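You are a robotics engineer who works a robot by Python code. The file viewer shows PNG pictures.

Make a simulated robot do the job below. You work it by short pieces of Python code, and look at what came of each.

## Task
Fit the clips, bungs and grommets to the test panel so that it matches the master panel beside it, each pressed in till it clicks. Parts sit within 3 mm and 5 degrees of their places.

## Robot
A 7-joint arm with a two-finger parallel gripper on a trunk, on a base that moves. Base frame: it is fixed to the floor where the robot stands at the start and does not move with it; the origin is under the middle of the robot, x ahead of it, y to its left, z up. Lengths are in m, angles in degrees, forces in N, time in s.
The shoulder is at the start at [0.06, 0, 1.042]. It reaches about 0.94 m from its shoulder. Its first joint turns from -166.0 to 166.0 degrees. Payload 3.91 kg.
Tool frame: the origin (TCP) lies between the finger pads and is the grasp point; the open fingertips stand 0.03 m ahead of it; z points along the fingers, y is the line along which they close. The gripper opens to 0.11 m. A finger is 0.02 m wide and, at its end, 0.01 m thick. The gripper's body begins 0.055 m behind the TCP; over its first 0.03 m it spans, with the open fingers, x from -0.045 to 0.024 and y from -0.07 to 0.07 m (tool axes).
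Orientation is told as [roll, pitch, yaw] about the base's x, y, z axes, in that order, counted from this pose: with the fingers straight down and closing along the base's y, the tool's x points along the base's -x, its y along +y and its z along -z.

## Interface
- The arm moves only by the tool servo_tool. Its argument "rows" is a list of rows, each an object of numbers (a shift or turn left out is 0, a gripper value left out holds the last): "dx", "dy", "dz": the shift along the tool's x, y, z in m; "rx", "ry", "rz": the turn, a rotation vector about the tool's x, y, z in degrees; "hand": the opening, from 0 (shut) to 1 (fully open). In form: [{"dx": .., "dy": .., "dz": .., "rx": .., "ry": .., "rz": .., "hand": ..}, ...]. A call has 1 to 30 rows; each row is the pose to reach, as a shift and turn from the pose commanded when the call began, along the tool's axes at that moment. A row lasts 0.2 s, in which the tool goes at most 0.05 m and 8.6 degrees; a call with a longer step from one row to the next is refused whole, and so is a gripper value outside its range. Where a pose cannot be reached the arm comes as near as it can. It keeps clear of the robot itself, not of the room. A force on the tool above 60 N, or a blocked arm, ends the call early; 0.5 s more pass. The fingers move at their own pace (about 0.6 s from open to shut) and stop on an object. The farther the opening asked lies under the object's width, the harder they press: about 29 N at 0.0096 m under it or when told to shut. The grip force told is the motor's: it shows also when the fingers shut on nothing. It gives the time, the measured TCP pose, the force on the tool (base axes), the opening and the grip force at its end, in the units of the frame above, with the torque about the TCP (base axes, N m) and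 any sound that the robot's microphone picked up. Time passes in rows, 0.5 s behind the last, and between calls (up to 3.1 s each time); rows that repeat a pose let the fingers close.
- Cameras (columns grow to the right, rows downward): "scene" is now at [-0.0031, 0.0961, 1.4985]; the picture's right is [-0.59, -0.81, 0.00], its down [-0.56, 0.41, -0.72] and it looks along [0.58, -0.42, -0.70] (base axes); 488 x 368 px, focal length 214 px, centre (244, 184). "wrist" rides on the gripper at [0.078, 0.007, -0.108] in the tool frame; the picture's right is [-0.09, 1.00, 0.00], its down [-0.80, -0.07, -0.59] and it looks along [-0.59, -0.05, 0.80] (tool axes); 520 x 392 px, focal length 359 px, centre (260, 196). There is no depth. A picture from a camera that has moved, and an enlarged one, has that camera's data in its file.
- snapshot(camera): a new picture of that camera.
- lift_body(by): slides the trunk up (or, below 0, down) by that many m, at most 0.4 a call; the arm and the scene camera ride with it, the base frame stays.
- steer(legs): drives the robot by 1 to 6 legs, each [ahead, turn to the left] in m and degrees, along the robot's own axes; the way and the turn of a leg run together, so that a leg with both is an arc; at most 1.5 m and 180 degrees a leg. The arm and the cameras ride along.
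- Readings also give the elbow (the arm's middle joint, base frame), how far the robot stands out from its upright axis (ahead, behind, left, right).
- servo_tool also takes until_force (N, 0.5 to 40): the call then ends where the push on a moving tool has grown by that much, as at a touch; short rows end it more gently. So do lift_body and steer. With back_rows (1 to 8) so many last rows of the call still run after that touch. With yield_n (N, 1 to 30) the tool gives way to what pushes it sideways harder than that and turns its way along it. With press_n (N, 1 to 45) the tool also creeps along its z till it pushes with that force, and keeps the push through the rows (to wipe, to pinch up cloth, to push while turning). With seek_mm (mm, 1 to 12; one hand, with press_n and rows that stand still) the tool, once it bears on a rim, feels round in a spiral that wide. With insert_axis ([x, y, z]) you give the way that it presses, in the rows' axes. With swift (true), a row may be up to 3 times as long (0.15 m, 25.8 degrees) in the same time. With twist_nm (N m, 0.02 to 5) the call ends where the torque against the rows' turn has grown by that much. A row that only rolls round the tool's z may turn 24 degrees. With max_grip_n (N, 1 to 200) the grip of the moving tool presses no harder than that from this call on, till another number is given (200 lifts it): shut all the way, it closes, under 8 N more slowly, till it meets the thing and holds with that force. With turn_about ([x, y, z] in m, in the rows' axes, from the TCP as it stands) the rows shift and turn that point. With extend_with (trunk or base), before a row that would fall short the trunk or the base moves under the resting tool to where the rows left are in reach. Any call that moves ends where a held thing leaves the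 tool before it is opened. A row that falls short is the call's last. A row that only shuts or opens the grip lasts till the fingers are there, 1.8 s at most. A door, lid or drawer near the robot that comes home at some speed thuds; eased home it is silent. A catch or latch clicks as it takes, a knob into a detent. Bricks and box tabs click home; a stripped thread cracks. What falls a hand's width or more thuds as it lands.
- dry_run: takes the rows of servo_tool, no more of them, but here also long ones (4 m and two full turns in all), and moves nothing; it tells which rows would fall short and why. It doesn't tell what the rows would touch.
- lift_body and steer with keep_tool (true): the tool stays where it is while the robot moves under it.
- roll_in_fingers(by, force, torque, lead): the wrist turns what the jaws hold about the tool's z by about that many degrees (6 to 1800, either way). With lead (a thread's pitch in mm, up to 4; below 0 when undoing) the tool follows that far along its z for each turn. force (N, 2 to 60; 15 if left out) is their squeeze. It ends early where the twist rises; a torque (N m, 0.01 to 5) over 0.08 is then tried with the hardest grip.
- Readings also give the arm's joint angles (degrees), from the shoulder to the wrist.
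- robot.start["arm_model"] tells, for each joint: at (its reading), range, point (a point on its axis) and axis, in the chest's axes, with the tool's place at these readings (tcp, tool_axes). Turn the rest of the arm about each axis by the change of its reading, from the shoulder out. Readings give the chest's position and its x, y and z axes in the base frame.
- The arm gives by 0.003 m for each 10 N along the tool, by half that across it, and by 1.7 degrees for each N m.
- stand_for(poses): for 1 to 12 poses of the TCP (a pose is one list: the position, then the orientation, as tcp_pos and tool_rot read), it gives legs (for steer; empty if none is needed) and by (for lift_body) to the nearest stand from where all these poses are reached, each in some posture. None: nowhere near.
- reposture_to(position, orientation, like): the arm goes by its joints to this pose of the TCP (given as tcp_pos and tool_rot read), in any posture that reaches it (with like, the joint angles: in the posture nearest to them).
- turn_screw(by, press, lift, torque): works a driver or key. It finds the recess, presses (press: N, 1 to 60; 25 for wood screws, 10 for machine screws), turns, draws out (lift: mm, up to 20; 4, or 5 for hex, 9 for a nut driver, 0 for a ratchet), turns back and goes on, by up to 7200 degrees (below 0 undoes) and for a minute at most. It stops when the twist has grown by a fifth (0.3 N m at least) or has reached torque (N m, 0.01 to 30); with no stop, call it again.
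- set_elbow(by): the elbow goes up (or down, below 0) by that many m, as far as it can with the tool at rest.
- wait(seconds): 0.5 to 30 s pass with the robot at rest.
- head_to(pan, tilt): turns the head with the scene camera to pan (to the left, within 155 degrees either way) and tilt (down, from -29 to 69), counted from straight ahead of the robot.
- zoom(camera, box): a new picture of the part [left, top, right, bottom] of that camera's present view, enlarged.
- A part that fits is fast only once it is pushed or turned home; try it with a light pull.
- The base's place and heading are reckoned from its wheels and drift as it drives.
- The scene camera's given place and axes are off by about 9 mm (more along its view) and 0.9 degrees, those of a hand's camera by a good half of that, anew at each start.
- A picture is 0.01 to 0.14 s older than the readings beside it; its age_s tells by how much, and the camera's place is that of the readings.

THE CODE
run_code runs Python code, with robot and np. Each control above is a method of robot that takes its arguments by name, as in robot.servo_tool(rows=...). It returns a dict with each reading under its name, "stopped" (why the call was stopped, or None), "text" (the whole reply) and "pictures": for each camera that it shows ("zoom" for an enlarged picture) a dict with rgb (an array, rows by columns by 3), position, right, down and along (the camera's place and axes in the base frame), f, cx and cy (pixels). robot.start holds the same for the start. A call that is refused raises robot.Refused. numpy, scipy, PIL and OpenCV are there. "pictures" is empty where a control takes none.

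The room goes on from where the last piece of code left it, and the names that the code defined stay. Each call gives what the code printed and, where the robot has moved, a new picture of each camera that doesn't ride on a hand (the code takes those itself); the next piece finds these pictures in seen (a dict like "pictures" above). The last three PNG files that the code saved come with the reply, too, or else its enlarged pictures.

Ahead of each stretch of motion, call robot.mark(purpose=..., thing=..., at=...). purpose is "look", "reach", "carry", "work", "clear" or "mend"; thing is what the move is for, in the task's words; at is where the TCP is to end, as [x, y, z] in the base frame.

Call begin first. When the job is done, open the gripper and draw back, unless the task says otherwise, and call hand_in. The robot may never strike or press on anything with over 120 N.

Request:
begin()

```text
The code runs in /workdir/runs/start0.
t: 0.0
tcp_pos: [0.2763, -0.3046, 1.2397]
tool_rot: [0.0, 0.0, -0.1]
ft_force: [-0.2, 0.0, -0.4]
moment: [0.01, -0.03, 0.02]
width: 0.1098
grip_force: 0.0
joint angles: [-11.8, -5.2, -61.6, 95.0, -4.5, 87.4, -49.5]
elbow: [0.0502, -0.0357, 1.4243]
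trunk travel left (down, up): [-0.487, 0.123]
robot x, y, heading: [-0.0006, -0.0029, -0.1]
stands out: [0.332, 0.25, 0.258, 0.375]
chest position: [-0.0002, 0.0009, 1.0419]
chest axes: [[1.0, 0.0, 0.0], [0.0, 1.0, 0.0], [0.0, 0.0, 1.0]]
head pan, tilt: [-36.3, 44.3]
at 0 s; pictures: scene
```

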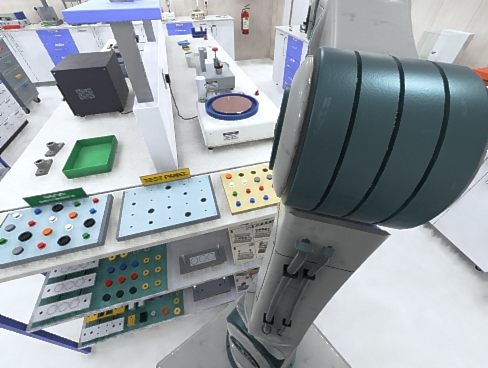

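```python
from PIL import Image
print(robot.start.keys())
print(robot.start['arm_model'])
def save(p,name,scale=1):
    im=Image.fromarray(p['rgb'])
    if scale!=1: im=im.resize((int(im.width*scale),int(im.height*scale)),Image.LANCZOS)
    im.save(name)
z=robot.zoom(camera='scene',box=[0,170,120,270])
print(z['text']); 
p=z['pictures']['zoom']; print({k:v for k,v in p.items() if k!='rgb'}, p['rgb'].shape)
save(p,'a.png')
z2=robot.zoom(camera='scene',box=[110,160,230,250]); save(z2['pictures']['zoom'],'b.png')
w=robot.snapshot(camera='wrist'); save(w['pictures']['wrist'],'c.png',2)
```

```text
dict_keys(['stopped', 'text', 't', 'tcp_pos', 'tool_rot', 'ft_force', 'moment', 'width', 'grip_force', 'joint angles', 'elbow', 'trunk travel left (down, up)', 'robot x, y, heading', 'stands out', 'chest position', 'chest axes', 'head pan, tilt', 'pictures', 'arm_model'])
{'at': [-11.78, -5.16, -61.57, 95.03, -4.54, 87.44, -49.49], 'range': [[-164.0, 164.0], [-84.0, 118.0], [-147.0, 147.0], [2.0, 147.0], [-164.0, 164.0], [-115.0, 115.0], [-172.0, 172.0]], 'point': [[0.06, 0.0, -0.1599], [0.06, 0.0, 0.0001], [0.05, -0.0021, 0.1136], [0.0509, -0.0359, 0.3801], [0.1224, -0.1241, 0.4128], [0.2768, -0.3049, 0.4022], [0.2768, -0.3049, 0.3322]], 'axis': [[0.0, 0.0, -1.0], [-0.2042, 0.9789, 0.0], [-0.0881, -0.0184, 0.9959], [0.7601, 0.6449, 0.0791], [0.649, -0.7595, -0.0446], [0.7602, 0.6497, 0.0001], [0.0, 0.0001, -1.0]], 'slides': [False, False, False, False, False, False, False], 'tcp': [0.2768, -0.3049, 0.1972], 'tool_axes': [[-1.0, -0.0001, 0.0], [-0.0001, 1.0, 0.0001], [0.0, 0.0001, -1.0]]}
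3.68 times; it has an f, cx and cy of its own
{'position': array([-0.0031,  0.0961,  1.4985]), 'right': array([-0.5917, -0.8062,  0.    ]), 'down': array([-0.5633,  0.4134, -0.7154]), 'along': array([ 0.5768, -0.4233, -0.6987]), 'f': 788.8, 'cx': 897.9, 'cy': 51.5, 'age_s': 0.101} (368, 488, 3)
at 0 s; pictures: a.png, b.png, c.png
```

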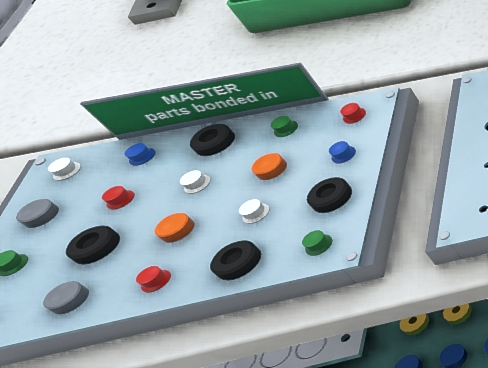

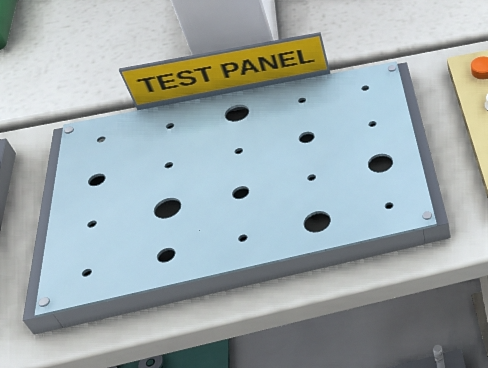

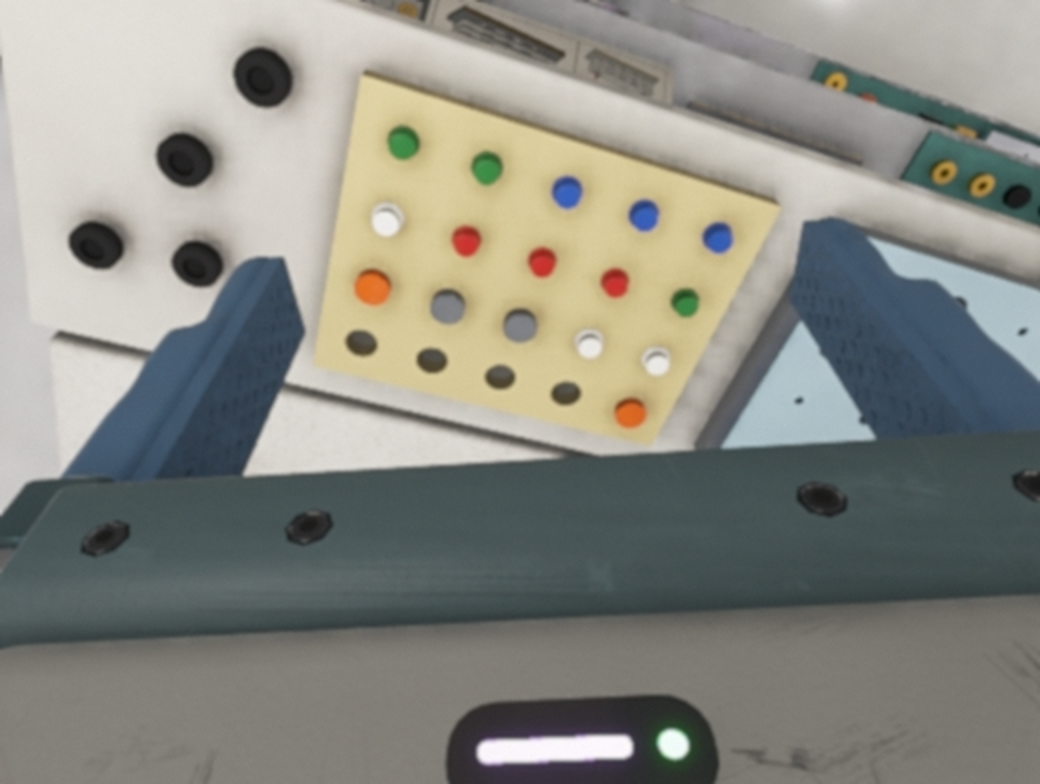

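```python
S0=robot.start['pictures']['scene']
print({k:v for k,v in S0.items() if k!='rgb'})
W0=w['pictures']['wrist']
print({k:v for k,v in W0.items() if k!='rgb'})
z=robot.zoom(camera='scene',box=[212,158,292,218]); save(z['pictures']['zoom'],'a.png',2)
z=robot.zoom(camera='wrist',box=[20,10,200,150]); save(z['pictures']['zoom'],'b.png',2)
z=robot.zoom(camera='wrist',box=[160,50,340,200]); save(z['pictures']['zoom'],'c.png',2)
```

```text
{'position': array([-0.0031,  0.0961,  1.4985]), 'right': array([-0.5917, -0.8062,  0.    ]), 'down': array([-0.5633,  0.4134, -0.7154]), 'along': array([ 0.5768, -0.4233, -0.6987]), 'f': 214.4, 'cx': 244.0, 'cy': 184.0, 'age_s': 0.101}
{'position': array([ 0.1992, -0.2982,  1.3476]), 'right': array([0.0872, 0.9962, 0.0016]), 'down': array([ 0.8017, -0.0711,  0.5934]), 'along': array([ 0.5913, -0.0505, -0.8049]), 'f': 359.0, 'cx': 260.0, 'cy': 196.0, 'age_s': 0.095}
at 0 s; pictures: a.png, b.png, c.png
```

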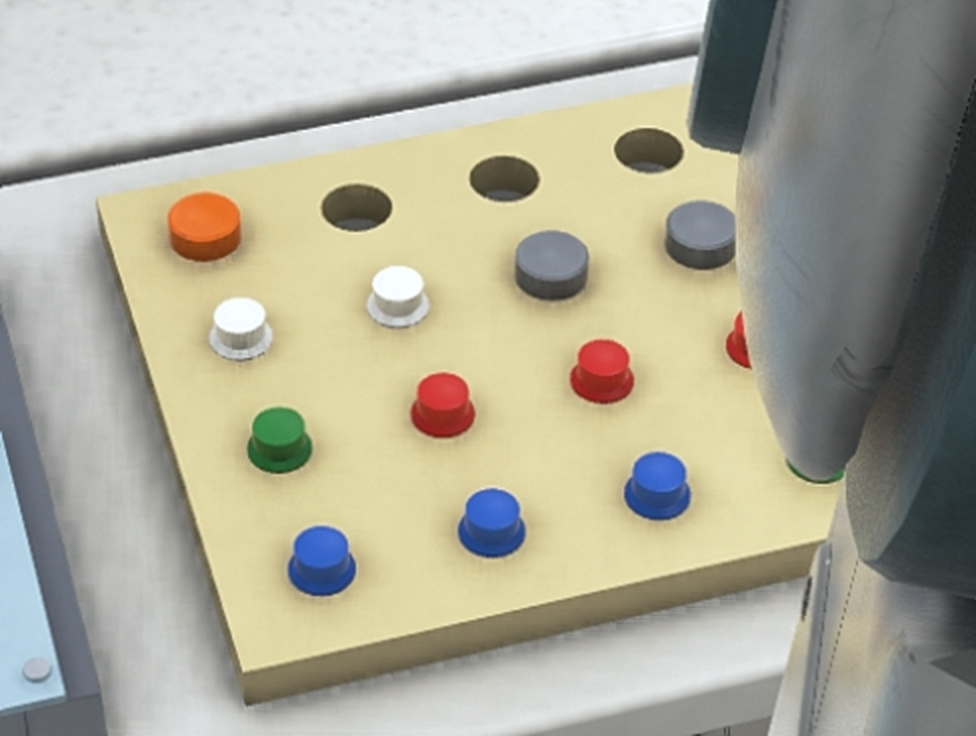

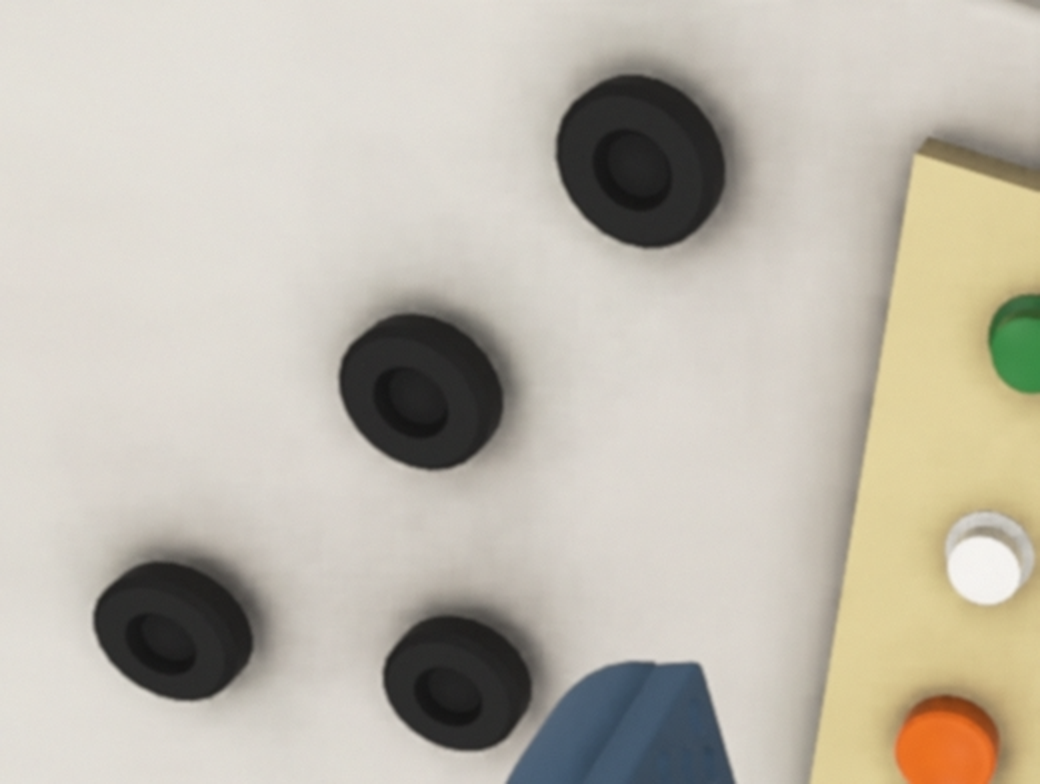

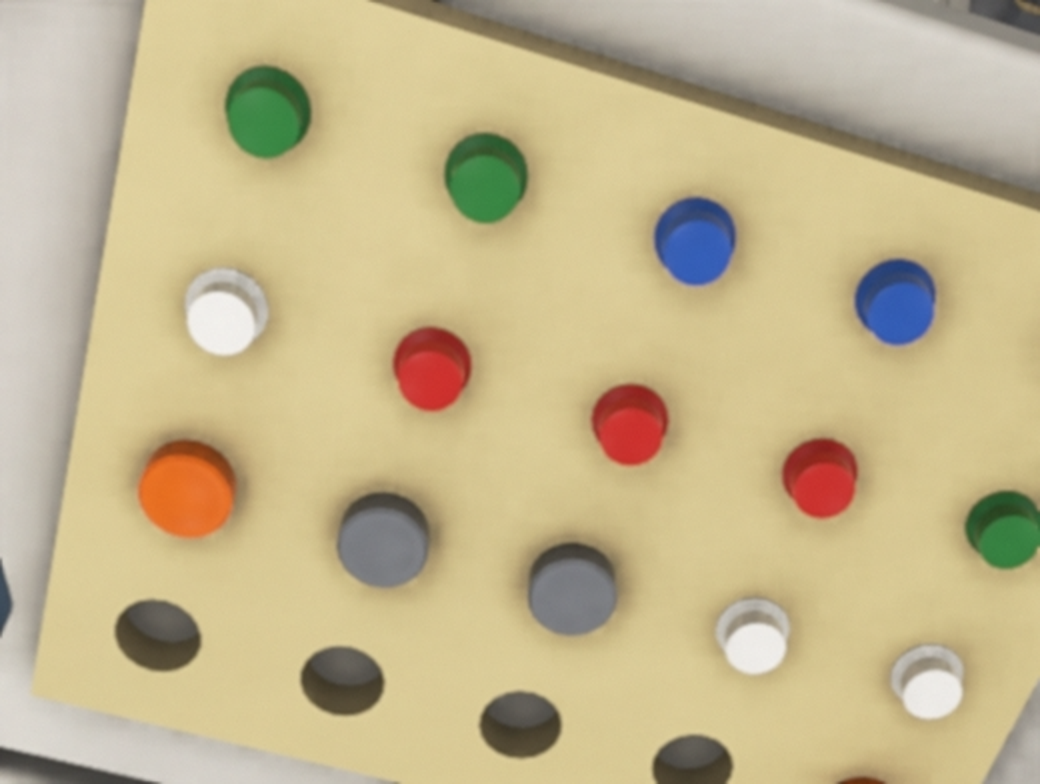

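```python
ZS_tray=robot.zoom(camera='scene',box=[212,158,292,218])['pictures']['zoom']
ZS_test0=robot.zoom(camera='scene',box=[110,160,230,250])['pictures']['zoom']
ZW=[robot.zoom(camera='wrist',box=b)['pictures']['zoom'] for b in ([20,10,200,150],[150,30,400,230],[340,100,520,236])]
robot.mark(purpose='look',thing='master panel',at=[0.2763,-0.3046,1.2397])
r=robot.head_to(pan=-5,tilt=52)
print(r['text'])
S1=robot.snapshot(camera='scene')['pictures']['scene']
print({k:v for k,v in S1.items() if k!='rgb'})
save(S1,'a.png',2)
```

```text
t: 1.4
tcp_pos: [0.2763, -0.3046, 1.2397]
tool_rot: [0.0, 0.0, -0.1]
ft_force: [-0.5, -0.5, 0.1]
moment: [0.03, -0.01, 0.03]
width: 0.1098
grip_force: 0.0
joint angles: [-11.8, -5.2, -61.6, 95.0, -4.5, 87.4, -49.5]
elbow: [0.0502, -0.0357, 1.4243]
trunk travel left (down, up): [-0.487, 0.123]
robot x, y, heading: [-0.0006, -0.0029, -0.1]
stands out: [0.332, 0.25, 0.258, 0.375]
chest position: [-0.0002, 0.0009, 1.0419]
chest axes: [[1.0, 0.0, 0.0], [0.0, 1.0, 0.0], [0.0, 0.0, 1.0]]
head pan, tilt: [-5.0, 52.1]
{'position': array([0.0061, 0.1428, 1.4867]), 'right': array([-0.0867, -0.9962,  0.    ]), 'down': array([-0.7859,  0.0684, -0.6145]), 'along': array([ 0.6122, -0.0533, -0.7889]), 'f': 214.4, 'cx': 244.0, 'cy': 184.0, 'age_s': 0.098}
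at 1 s; pictures: scene, a.png
```

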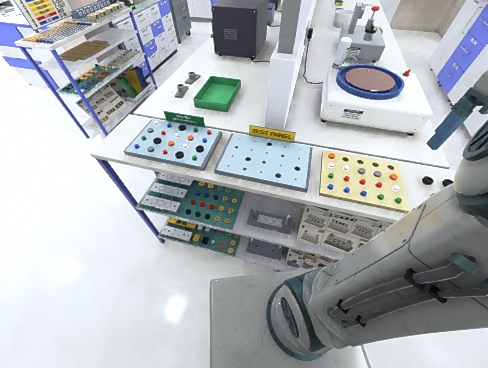

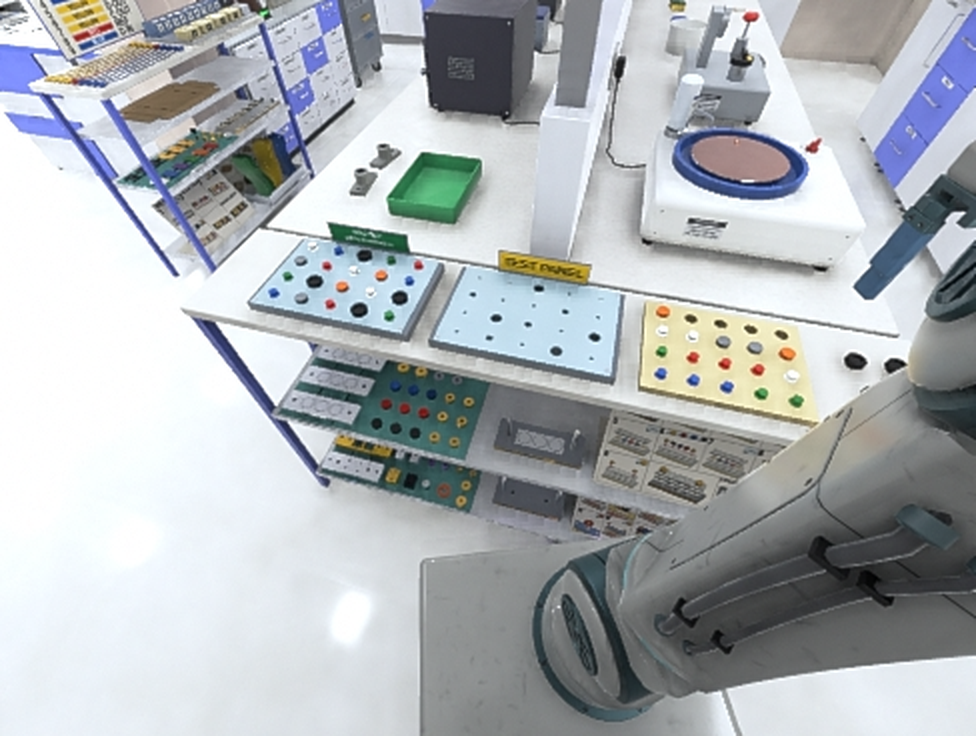

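```python
Zm=robot.zoom(camera='scene',box=[120,102,226,182])['pictures']['zoom']; save(Zm,'a.png',2)
Zt=robot.zoom(camera='scene',box=[210,120,316,200])['pictures']['zoom']; save(Zt,'b.png',2)
Zy=robot.zoom(camera='scene',box=[314,140,414,216])['pictures']['zoom']; save(Zy,'c.png',2)
```

```text
at 1 s; pictures: a.png, b.png, c.png
```

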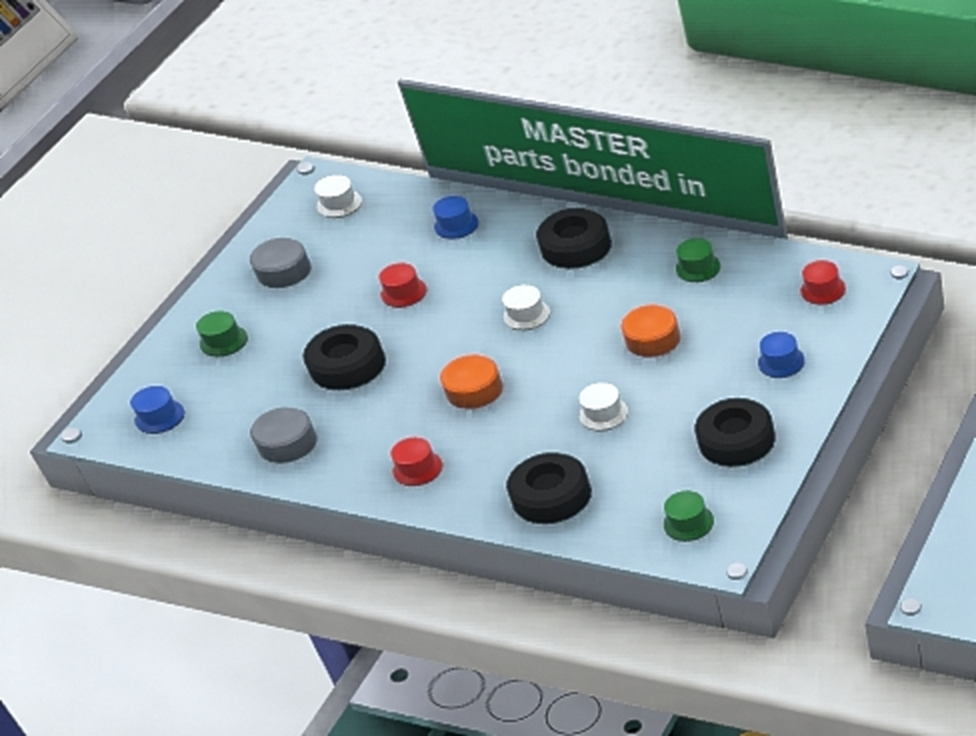

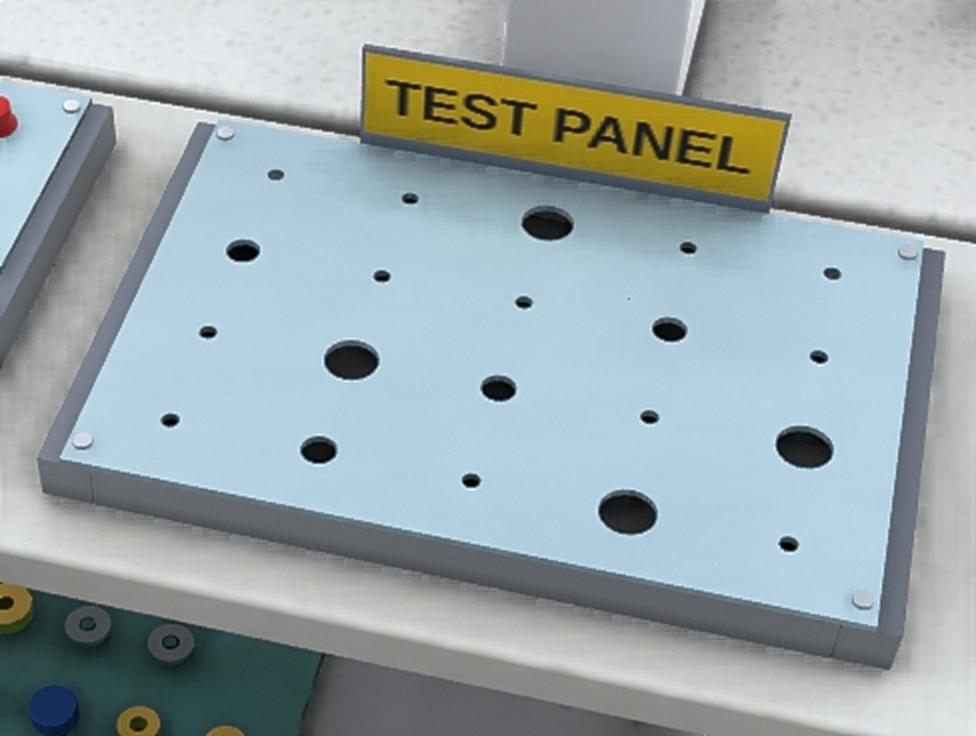

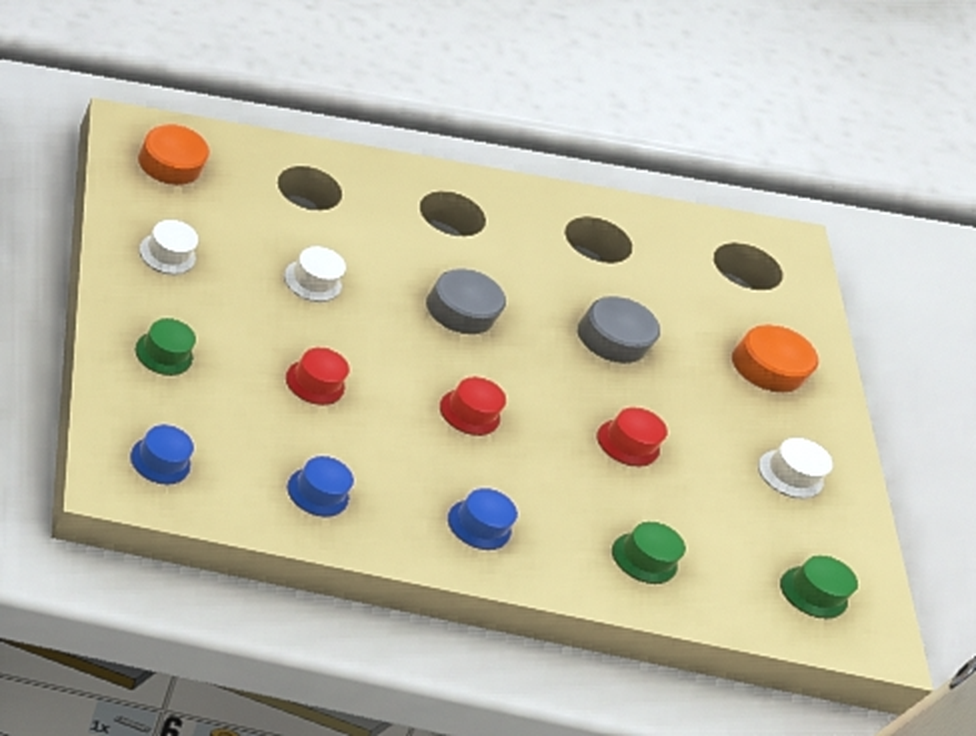

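```python
Zg=robot.zoom(camera='scene',box=[405,160,470,209])['pictures']['zoom']; 
im=np.clip((Zg['rgb']/255.)**0.55*255,0,255).astype(np.uint8); Image.fromarray(im).resize((976,736),Image.LANCZOS).save('a.png')
def ray(p,u,v):
    d=np.array(p['along'])+(u-p['cx'])/p['f']*np.array(p['right'])+(v-p['cy'])/p['f']*np.array(p['down'])
    return np.array(p['position']),d/np.linalg.norm(d)
def tri(rays):
    A=np.zeros((3,3));b=np.zeros(3)
    for o,d in rays:
        M=np.eye(3)-np.outer(d,d);A+=M;b+=M@o
    X=np.linalg.solve(A,b)
    return X,[np.linalg.norm(np.cross(X-o,d)) for o,d in rays]
def onz(p,u,v,z):
    o,d=ray(p,u,v); return o+d*(z-o[2])/d[2]
np.set_printoptions(precision=4,suppress=True,linewidth=160)
# empty tray holes
for (a,b) in [((310,188),(566,393)),((453,213),(500,377)),((599,239),(431,360)),((748,266),(361,343)),((91,99),(652,445)),((825,226),(314,364)),((65,512),(777,208))]:
    print(tri([ray(Zy,a[0]/2,a[1]/2),ray(W0,b[0]/2,b[1]/2)]))
for i,p in enumerate(ZW): print(p['rgb'].shape,p['f'],p['cx'],p['cy'])
save(ZW[1],'b.png',2); save(ZW[2],'c.png',2)
```

```text
(array([ 0.537 , -0.2898,  0.9023]), [np.float64(0.005334807269023702), np.float64(0.0053348072690237594)])
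(array([ 0.5173, -0.339 ,  0.9034]), [np.float64(0.006028726570093229), np.float64(0.00602872657009303)])
(array([ 0.4978, -0.3884,  0.904 ]), [np.float64(0.006898246042305968), np.float64(0.006898246042305937)])
(array([ 0.4774, -0.4362,  0.9062]), [np.float64(0.007335510378905688), np.float64(0.007335510378905578)])
(array([ 0.5977, -0.2221,  0.8993]), [np.float64(0.004329316752472292), np.float64(0.004329316752472346)])
(array([ 0.493 , -0.4748,  0.9069]), [np.float64(0.008108784405376756), np.float64(0.008108784405376854)])
(array([ 0.3953, -0.1469,  0.9046]), [np.float64(0.0027277554768838828), np.float64(0.0027277554768840246)])
(392, 520, 3) 1005.1 680.0 520.8
(392, 520, 3) 703.6 230.6 325.4
(392, 520, 3) 1034.6 -229.4 276.7
at 1 s; pictures: a.png, b.png, c.png
```

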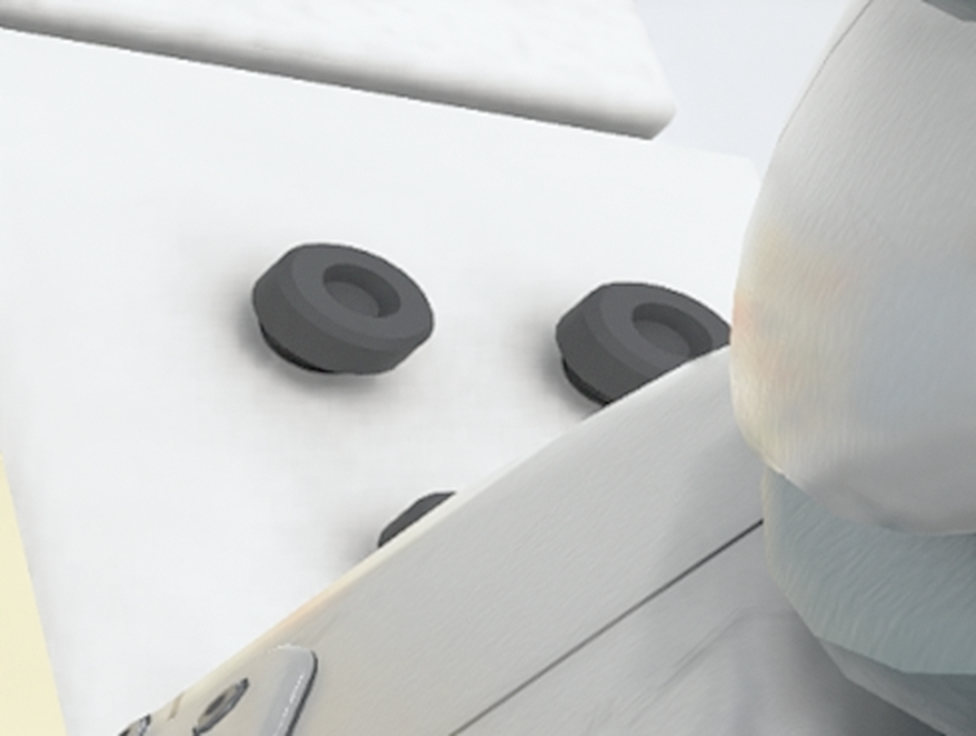

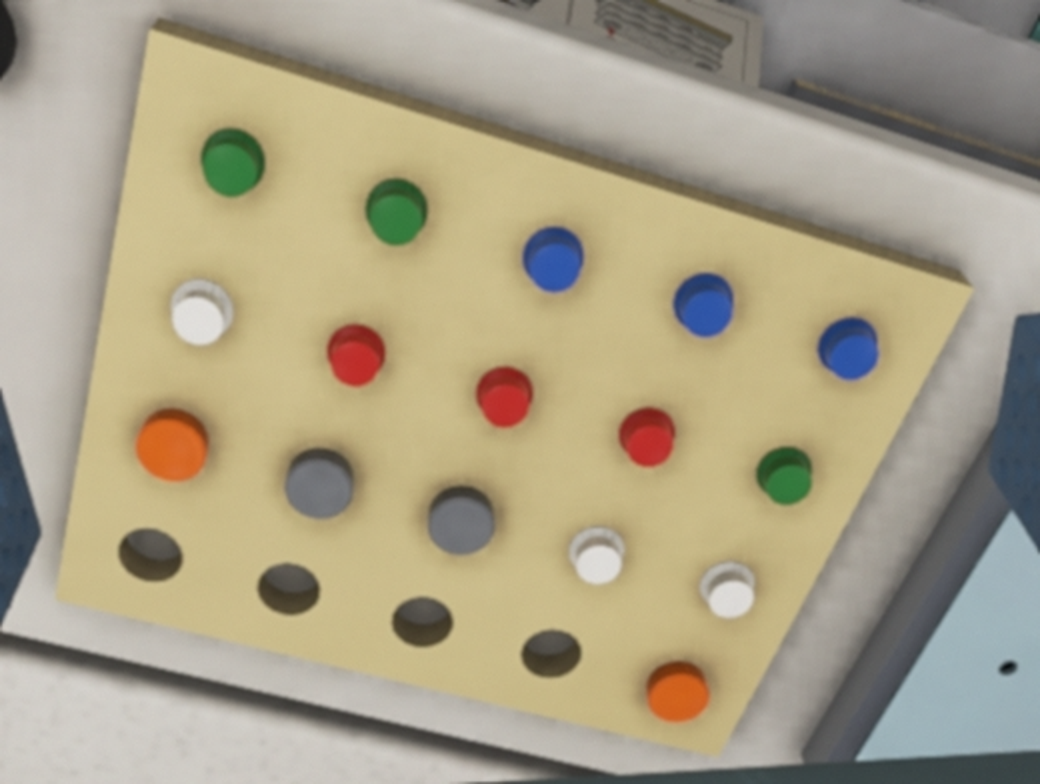

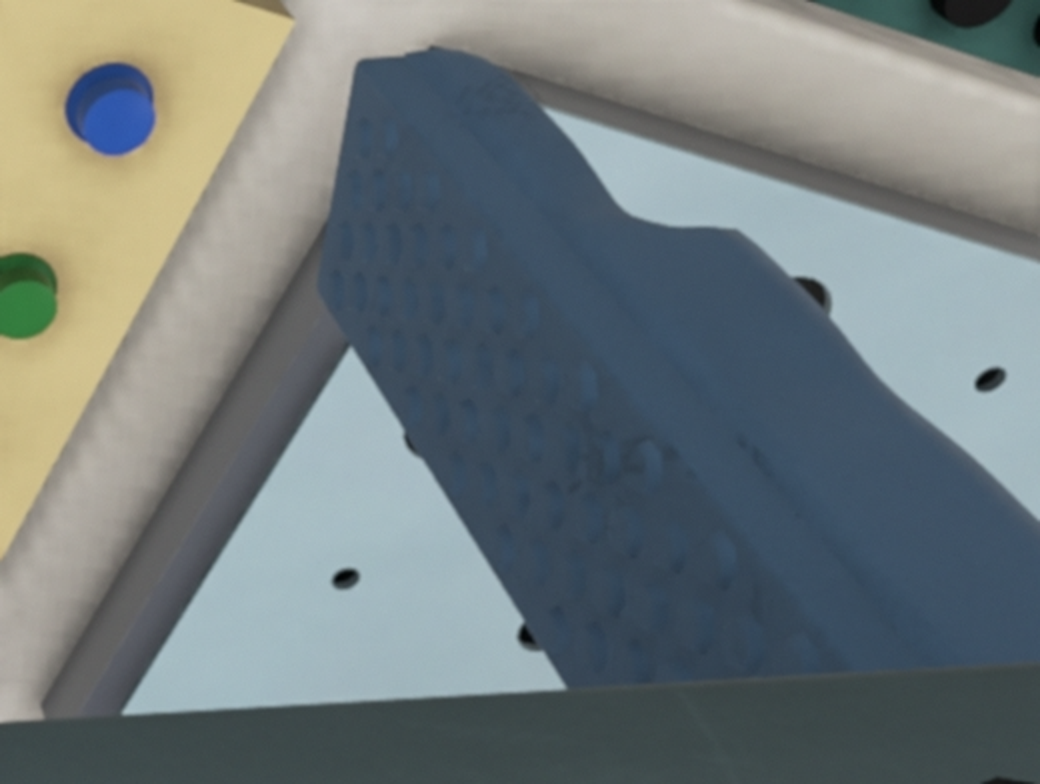

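```python
import cv2
from scipy.spatial.transform import Rotation as Rot
from scipy.optimize import least_squares
from scipy.ndimage import map_coordinates, gaussian_filter1d
tp1=np.array([[(276,175),(410,198),(548,223),(688,247),(833,273)],[(243,250),(382,276),(524,302),(669,329),(819,356)],[(208,332),(351,359),(498,388),(649,417),(804,447)],[(170,420),(318,450),(471,481),(627,512),(789,544)]])/2
tp0=np.array([[(101,139.5),(169.5,126),(236.5,113),(302,100),(365,88)],[(96.5,179.5),(168.5,165),(238.5,151),(306.5,137),(372.5,124)],[(92,224),(167,208),(240.5,192),(311.5,177),(380,163)],[(87,272.5),(166,255),(242.5,238),(317,221.5),(389,205.5)]])
for i in range(4):
    print([ (onz(Zt,*tp1[i,j],0.91)[:2]) for j in range(5)])
for i in range(4):
    print([ (onz(ZS_test0,*tp0[i,j],0.91)[:2]) for j in range(5)])
# sign
a=onz(Zt,361/2,143/2,0.91); b=onz(Zt,770/2,212/2,0.91); print('sign foot',a,b)
for zz in (0.94,0.95,0.96): print(zz,onz(Zt,363/2,46/2,zz),onz(Zt,790/2,115/2,zz))
print('column foot',onz(S1,532/2,255/2,0.885),onz(S1,570/2,260/2,0.885))
# shelf corner above the column seen in the first picture
for zz in (1.25,1.3,1.35,1.4,1.45): print(zz,onz(S0,66,22,zz),onz(S0,160,17,zz))
for u,v in [(262,78),(184,160),(95,246),(196,265)]: print('grommet',onz(W0,u/2,v/2,0.91))
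print(r['tcp_pos'],r['tool_rot'],r['width'])
zz=robot.zoom(camera='scene',box=[200,0,380,136])['pictures']['zoom']; save(zz,'a.png',2)
zz=robot.zoom(camera='scene',box=[290,195,400,278])['pictures']['zoom']; save(zz,'b.png',2)
```

```text
[array([0.6866, 0.1001]), array([0.6663, 0.0427]), array([ 0.645 , -0.0149]), array([ 0.6247, -0.0723]), array([ 0.6034, -0.1302])]
[array([0.6393, 0.1178]), array([0.6182, 0.0603]), array([0.5974, 0.0029]), array([ 0.5764, -0.0544]), array([ 0.5557, -0.1123])]
[array([0.5912, 0.1354]), array([0.5706, 0.0782]), array([0.5493, 0.0208]), array([ 0.5283, -0.0367]), array([ 0.5072, -0.0943])]
[array([0.5432, 0.1531]), array([0.5222, 0.096 ]), array([0.501 , 0.0384]), array([ 0.4803, -0.0189]), array([ 0.4594, -0.0769])]
[array([0.6814, 0.1014]), array([0.6611, 0.0446]), array([ 0.6403, -0.0126]), array([ 0.6198, -0.0704]), array([ 0.5988, -0.1273])]
[array([0.6345, 0.119 ]), array([0.6137, 0.062 ]), array([0.5927, 0.0048]), array([ 0.5722, -0.0527]), array([ 0.5509, -0.1098])]
[array([0.5866, 0.1365]), array([0.5661, 0.0797]), array([0.5457, 0.0221]), array([ 0.5249, -0.0352]), array([ 0.5036, -0.092 ])]
[array([0.5391, 0.1539]), array([0.5184, 0.097 ]), array([0.4977, 0.04  ]), array([ 0.4768, -0.0174]), array([ 0.456 , -0.0748])]
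sign foot [0.705  0.0604 0.91  ] [ 0.6436 -0.1124  0.91  ]
0.94 [0.735 0.057 0.94 ] [ 0.6711 -0.122   0.94  ]
0.95 [0.7217 0.0586 0.95  ] [ 0.659  -0.1172  0.95  ]
0.96 [0.7084 0.0601 0.96  ] [ 0.6468 -0.1123  0.96  ]
column foot [ 0.7839 -0.0238  0.885 ] [ 0.7591 -0.1049  0.885 ]
1.25 [ 2.344  -0.0081  1.25  ] [ 2.1881 -0.6583  1.25  ]
1.3 [1.8717 0.0128 1.3   ] [ 1.7472 -0.5065  1.3   ]
1.35 [1.3995 0.0338 1.35  ] [ 1.3063 -0.3547  1.35  ]
1.4 [0.9272 0.0548 1.4   ] [ 0.8655 -0.2029  1.4   ]
1.45 [0.455  0.0758 1.45  ] [ 0.4246 -0.0511  1.45  ]
grommet [ 0.2852 -0.4533  0.91  ]
grommet [ 0.3271 -0.5148  0.91  ]
grommet [ 0.3771 -0.5937  0.91  ]
grommet [ 0.3963 -0.5325  0.91  ]
[0.2763, -0.3046, 1.2397] [0.0, 0.0, -0.1] 0.1098
at 1 s; pictures: a.png, b.png
```

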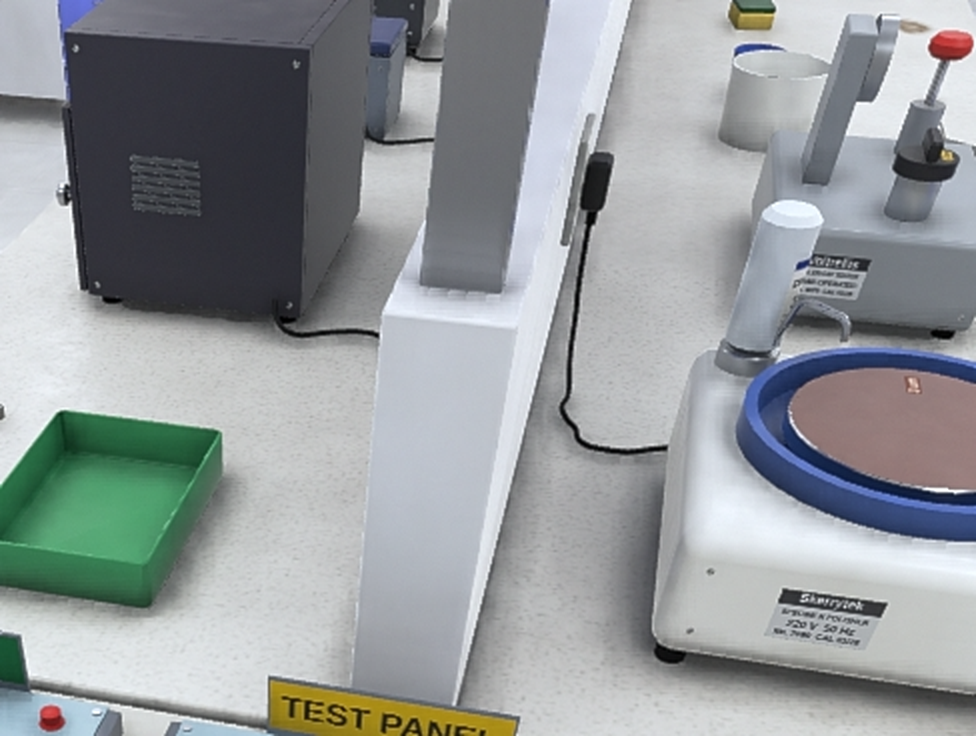

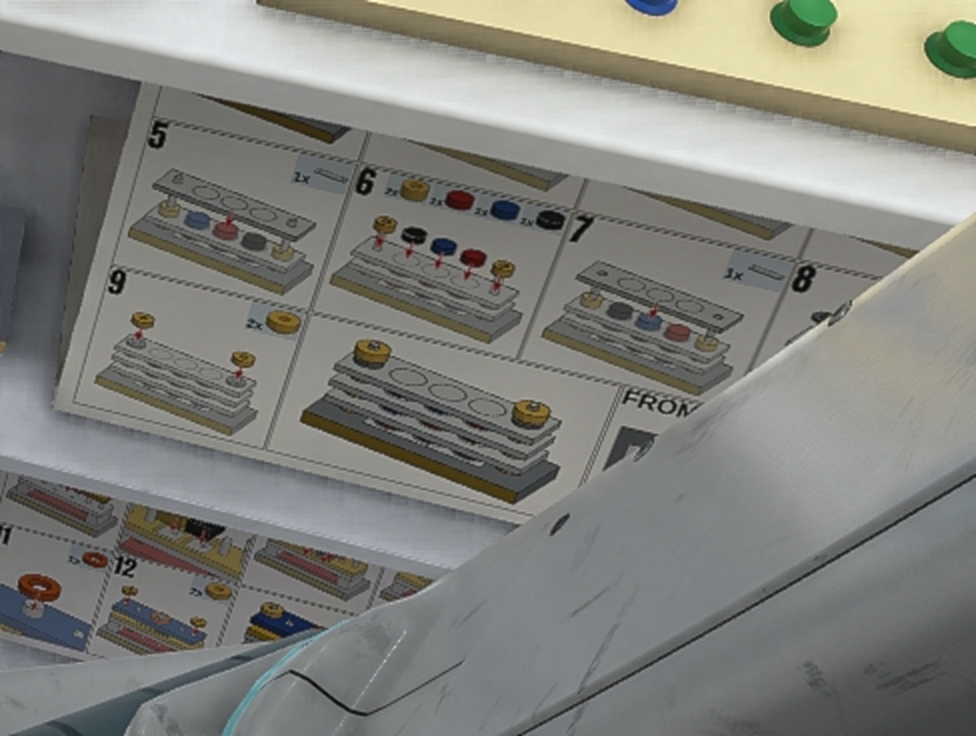

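```python
R0=np.diag([-1,1,-1.])
def Rtool(rpy): return Rot.from_euler('xyz',rpy,degrees=True).as_matrix()@R0
class St: pass
st=St(); st.p=np.array(r['tcp_pos']); st.R=Rtool([0,0,0]); st.hand=1.0; st.last=r
YAW=-20.0
RW=Rtool([0,0,YAW])
def polyline(pts,blend):
    pts=[np.array(p,float) for p in pts]; out=[pts[0]]
    for i in range(1,len(pts)-1):
        a,b,c=pts[i-1],pts[i],pts[i+1]
        la,lc=np.linalg.norm(b-a),np.linalg.norm(c-b)
        ra,rc=blend[i-1] if isinstance(blend,list) else (blend,blend)
        ra=min(ra,la*(0.95 if i==1 else 0.5)); rc=min(rc,lc*(0.95 if i==len(pts)-2 else 0.5))
        p0=b+(a-b)/la*ra; p2=b+(c-b)/lc*rc
        for t in np.linspace(0,1,25): out.append((1-t)**2*p0+2*t*(1-t)*b+t*t*p2)
    out.append(pts[-1]); return np.array(out)
def sample(P,vmax=0.22,acc=0.35):
    s=np.r_[0,np.cumsum(np.linalg.norm(np.diff(P,axis=0),axis=1))]; L=s[-1]
    if L<1e-6: return P[-1:],np.array([1.0])
    v=min(vmax,np.sqrt(L*acc)); ta=v/acc; T=L/v+ta
    n=max(1,int(np.ceil(T/0.2))); t=np.arange(1,n+1)/n*T
    q=np.where(t<ta,0.5*acc*t**2,np.where(t>T-ta,L-0.5*acc*(T-t)**2,v*(t-ta/2)))
    return np.stack([np.interp(q,s,P[:,k]) for k in range(3)],1),q/L
def mkrows(pts,R=None,hand=None,blend=0.03,vmax=0.22,acc=0.35,hand_span=(0,0.8)):
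    Q,fr=sample(polyline([st.p]+list(pts),blend),vmax,acc)
    rv=np.zeros(3) if R is None else Rot.from_matrix(st.R.T@R).as_rotvec(degrees=True)
    rows=[]
    for q,f in zip(Q,fr):
        d=st.R.T@(q-st.p); row=dict(dx=float(d[0]),dy=float(d[1]),dz=float(d[2]),rx=float(rv[0]*f),ry=float(rv[1]*f),rz=float(rv[2]*f))
        if hand is not None:
            g=np.clip((f-hand_span[0])/(hand_span[1]-hand_span[0]),0,1); row['hand']=float(st.hand+(hand-st.hand)*g)
        rows.append(row)
    return rows
LOG=[]
def brief(r,tag=''):
    extra=[l for l in r['text'].split('\n') if l.split(':')[0] not in ('t','tcp_pos','tool_rot','ft_force','moment','width','grip_force','joint angles','elbow','trunk travel left (down, up)','robot x, y, heading','stands out','chest position','chest axes','head pan, tilt')]
    print(tag,'t',r['t'],'p',r['tcp_pos'],'rot',r['tool_rot'],'F',r['ft_force'],'M',r['moment'],'w',r['width'],'g',r['grip_force'],'|',' ; '.join(extra))
def run(rows,tag='',**kw):
    r=robot.servo_tool(rows=rows,**kw); l=rows[-1]
    for row in rows:
        if 'hand' in row: st.hand=row['hand']
    if r['stopped'] is None and 'press_n' not in kw and 'yield_n' not in kw:
        st.p=st.p+st.R@np.array([l.get('dx',0),l.get('dy',0),l.get('dz',0)])
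    else: st.p=np.array(r['tcp_pos'])
    st.R=st.R@Rot.from_rotvec([l.get('rx',0),l.get('ry',0),l.get('rz',0)],degrees=True).as_matrix()
    st.last=r; LOG.append((tag,r,st.p.copy())); brief(r,tag); return r
poses=[[0.68,0.10,0.95,0,0,YAW],[0.595,-0.125,0.95,0,0,YAW],[0.535,0.153,0.95,0,0,YAW],[0.41,-0.185,0.935,0,0,YAW],[0.33,-0.385,0.935,0,0,YAW],[0.285,-0.453,0.925,0,0,YAW],[0.377,-0.594,0.925,0,0,YAW]]
print(robot.stand_for(poses=poses)['text'])
rows=mkrows([[0.41,-0.185,1.07]],R=RW,hand=0.03/0.11)
print(len(rows)); print(robot.dry_run(rows=rows)['text'])
rr=[]
for p in poses:
    d=st.R.T@(np.array(p[:3])-st.p); rr.append(dict(dx=d[0],dy=d[1],dz=d[2],rz=20))
print(robot.dry_run(rows=rr)['text'])
```

```text
legs: [[0.0, -45.0], [0.1061, 0.0], [0.0, 30.0]]
by: 0.0
9
every row is in reach
every row is in reach
at 1 s; pictures: scene
```

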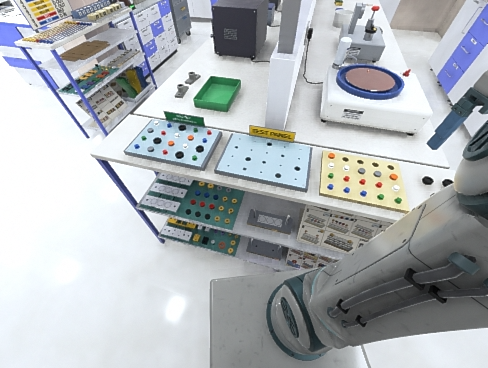

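```python
VIEWS={}
def shoot(name,boxes=None,full=True):
    v={'r':st.last,'cmd':st.p.copy(),'pics':[]}
    if full: v['full']=robot.snapshot(camera='wrist')['pictures']['wrist']
    if boxes is None: boxes=[[x,y,x+160,y+120] for y in (0,60,120) for x in (0,90,180,270,360)]
    for b in boxes: v['pics'].append(robot.zoom(camera='wrist',box=[int(t) for t in b])['pictures']['zoom'])
    VIEWS[name]=v; return v
shoot('v0')
robot.mark(purpose='reach',thing='blue clip',at=[0.41,-0.185,0.94])
r=run(rows,'reach')
print(r['text'])
v=shoot('v1'); save(v['full'],'a.png',2)
print({k:x for k,x in v['full'].items() if k!='rgb'}); print({k:x for k,x in v['pics'][-1].items() if k!='rgb'})
```

```text
reach t 3.6 p [0.4084, -0.1846, 1.0705] rot [0.2, 0.2, -19.9] F [-1.0, 0.4, 1.0] M [0.0, -0.01, -0.01] w 0.0302 g 0.1 | joints allow a turn about the tool's z of: [240.0, -160.0]
t: 3.6
tcp_pos: [0.4084, -0.1846, 1.0705]
tool_rot: [0.2, 0.2, -19.9]
ft_force: [-1.0, 0.4, 1.0]
moment: [0.0, -0.01, -0.01]
width: 0.0302
grip_force: 0.1
joint angles: [-16.8, 8.1, -48.5, 114.4, 7.1, 60.6, -15.0]
elbow: [0.1419, -0.0053, 1.4156]
joints allow a turn about the tool's z of: [240.0, -160.0]
trunk travel left (down, up): [-0.487, 0.123]
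robot x, y, heading: [-0.0006, -0.0029, -0.1]
stands out: [0.467, 0.25, 0.258, 0.258]
chest position: [-0.0004, 0.001, 1.0419]
chest axes: [[1.0, 0.0, 0.0002], [0.0, 1.0, -0.0001], [-0.0002, 0.0001, 1.0]]
head pan, tilt: [-5.0, 52.1]
{'position': array([ 0.3403, -0.1523,  1.1797]), 'right': array([0.4235, 0.9059, 0.001 ]), 'down': array([ 0.729 , -0.3415,  0.5932]), 'along': array([ 0.5377, -0.2505, -0.8051]), 'f': 359.0, 'cx': 260.0, 'cy': 196.0, 'age_s': 0.098}
{'position': array([ 0.3403, -0.1523,  1.1797]), 'right': array([0.4235, 0.9059, 0.001 ]), 'down': array([ 0.729 , -0.3415,  0.5932]), 'along': array([ 0.5377, -0.2505, -0.8051]), 'f': 1166.6, 'cx': -325.0, 'cy': 248.0, 'age_s': 0.098}
at 4 s; pictures: scene, a.png
```

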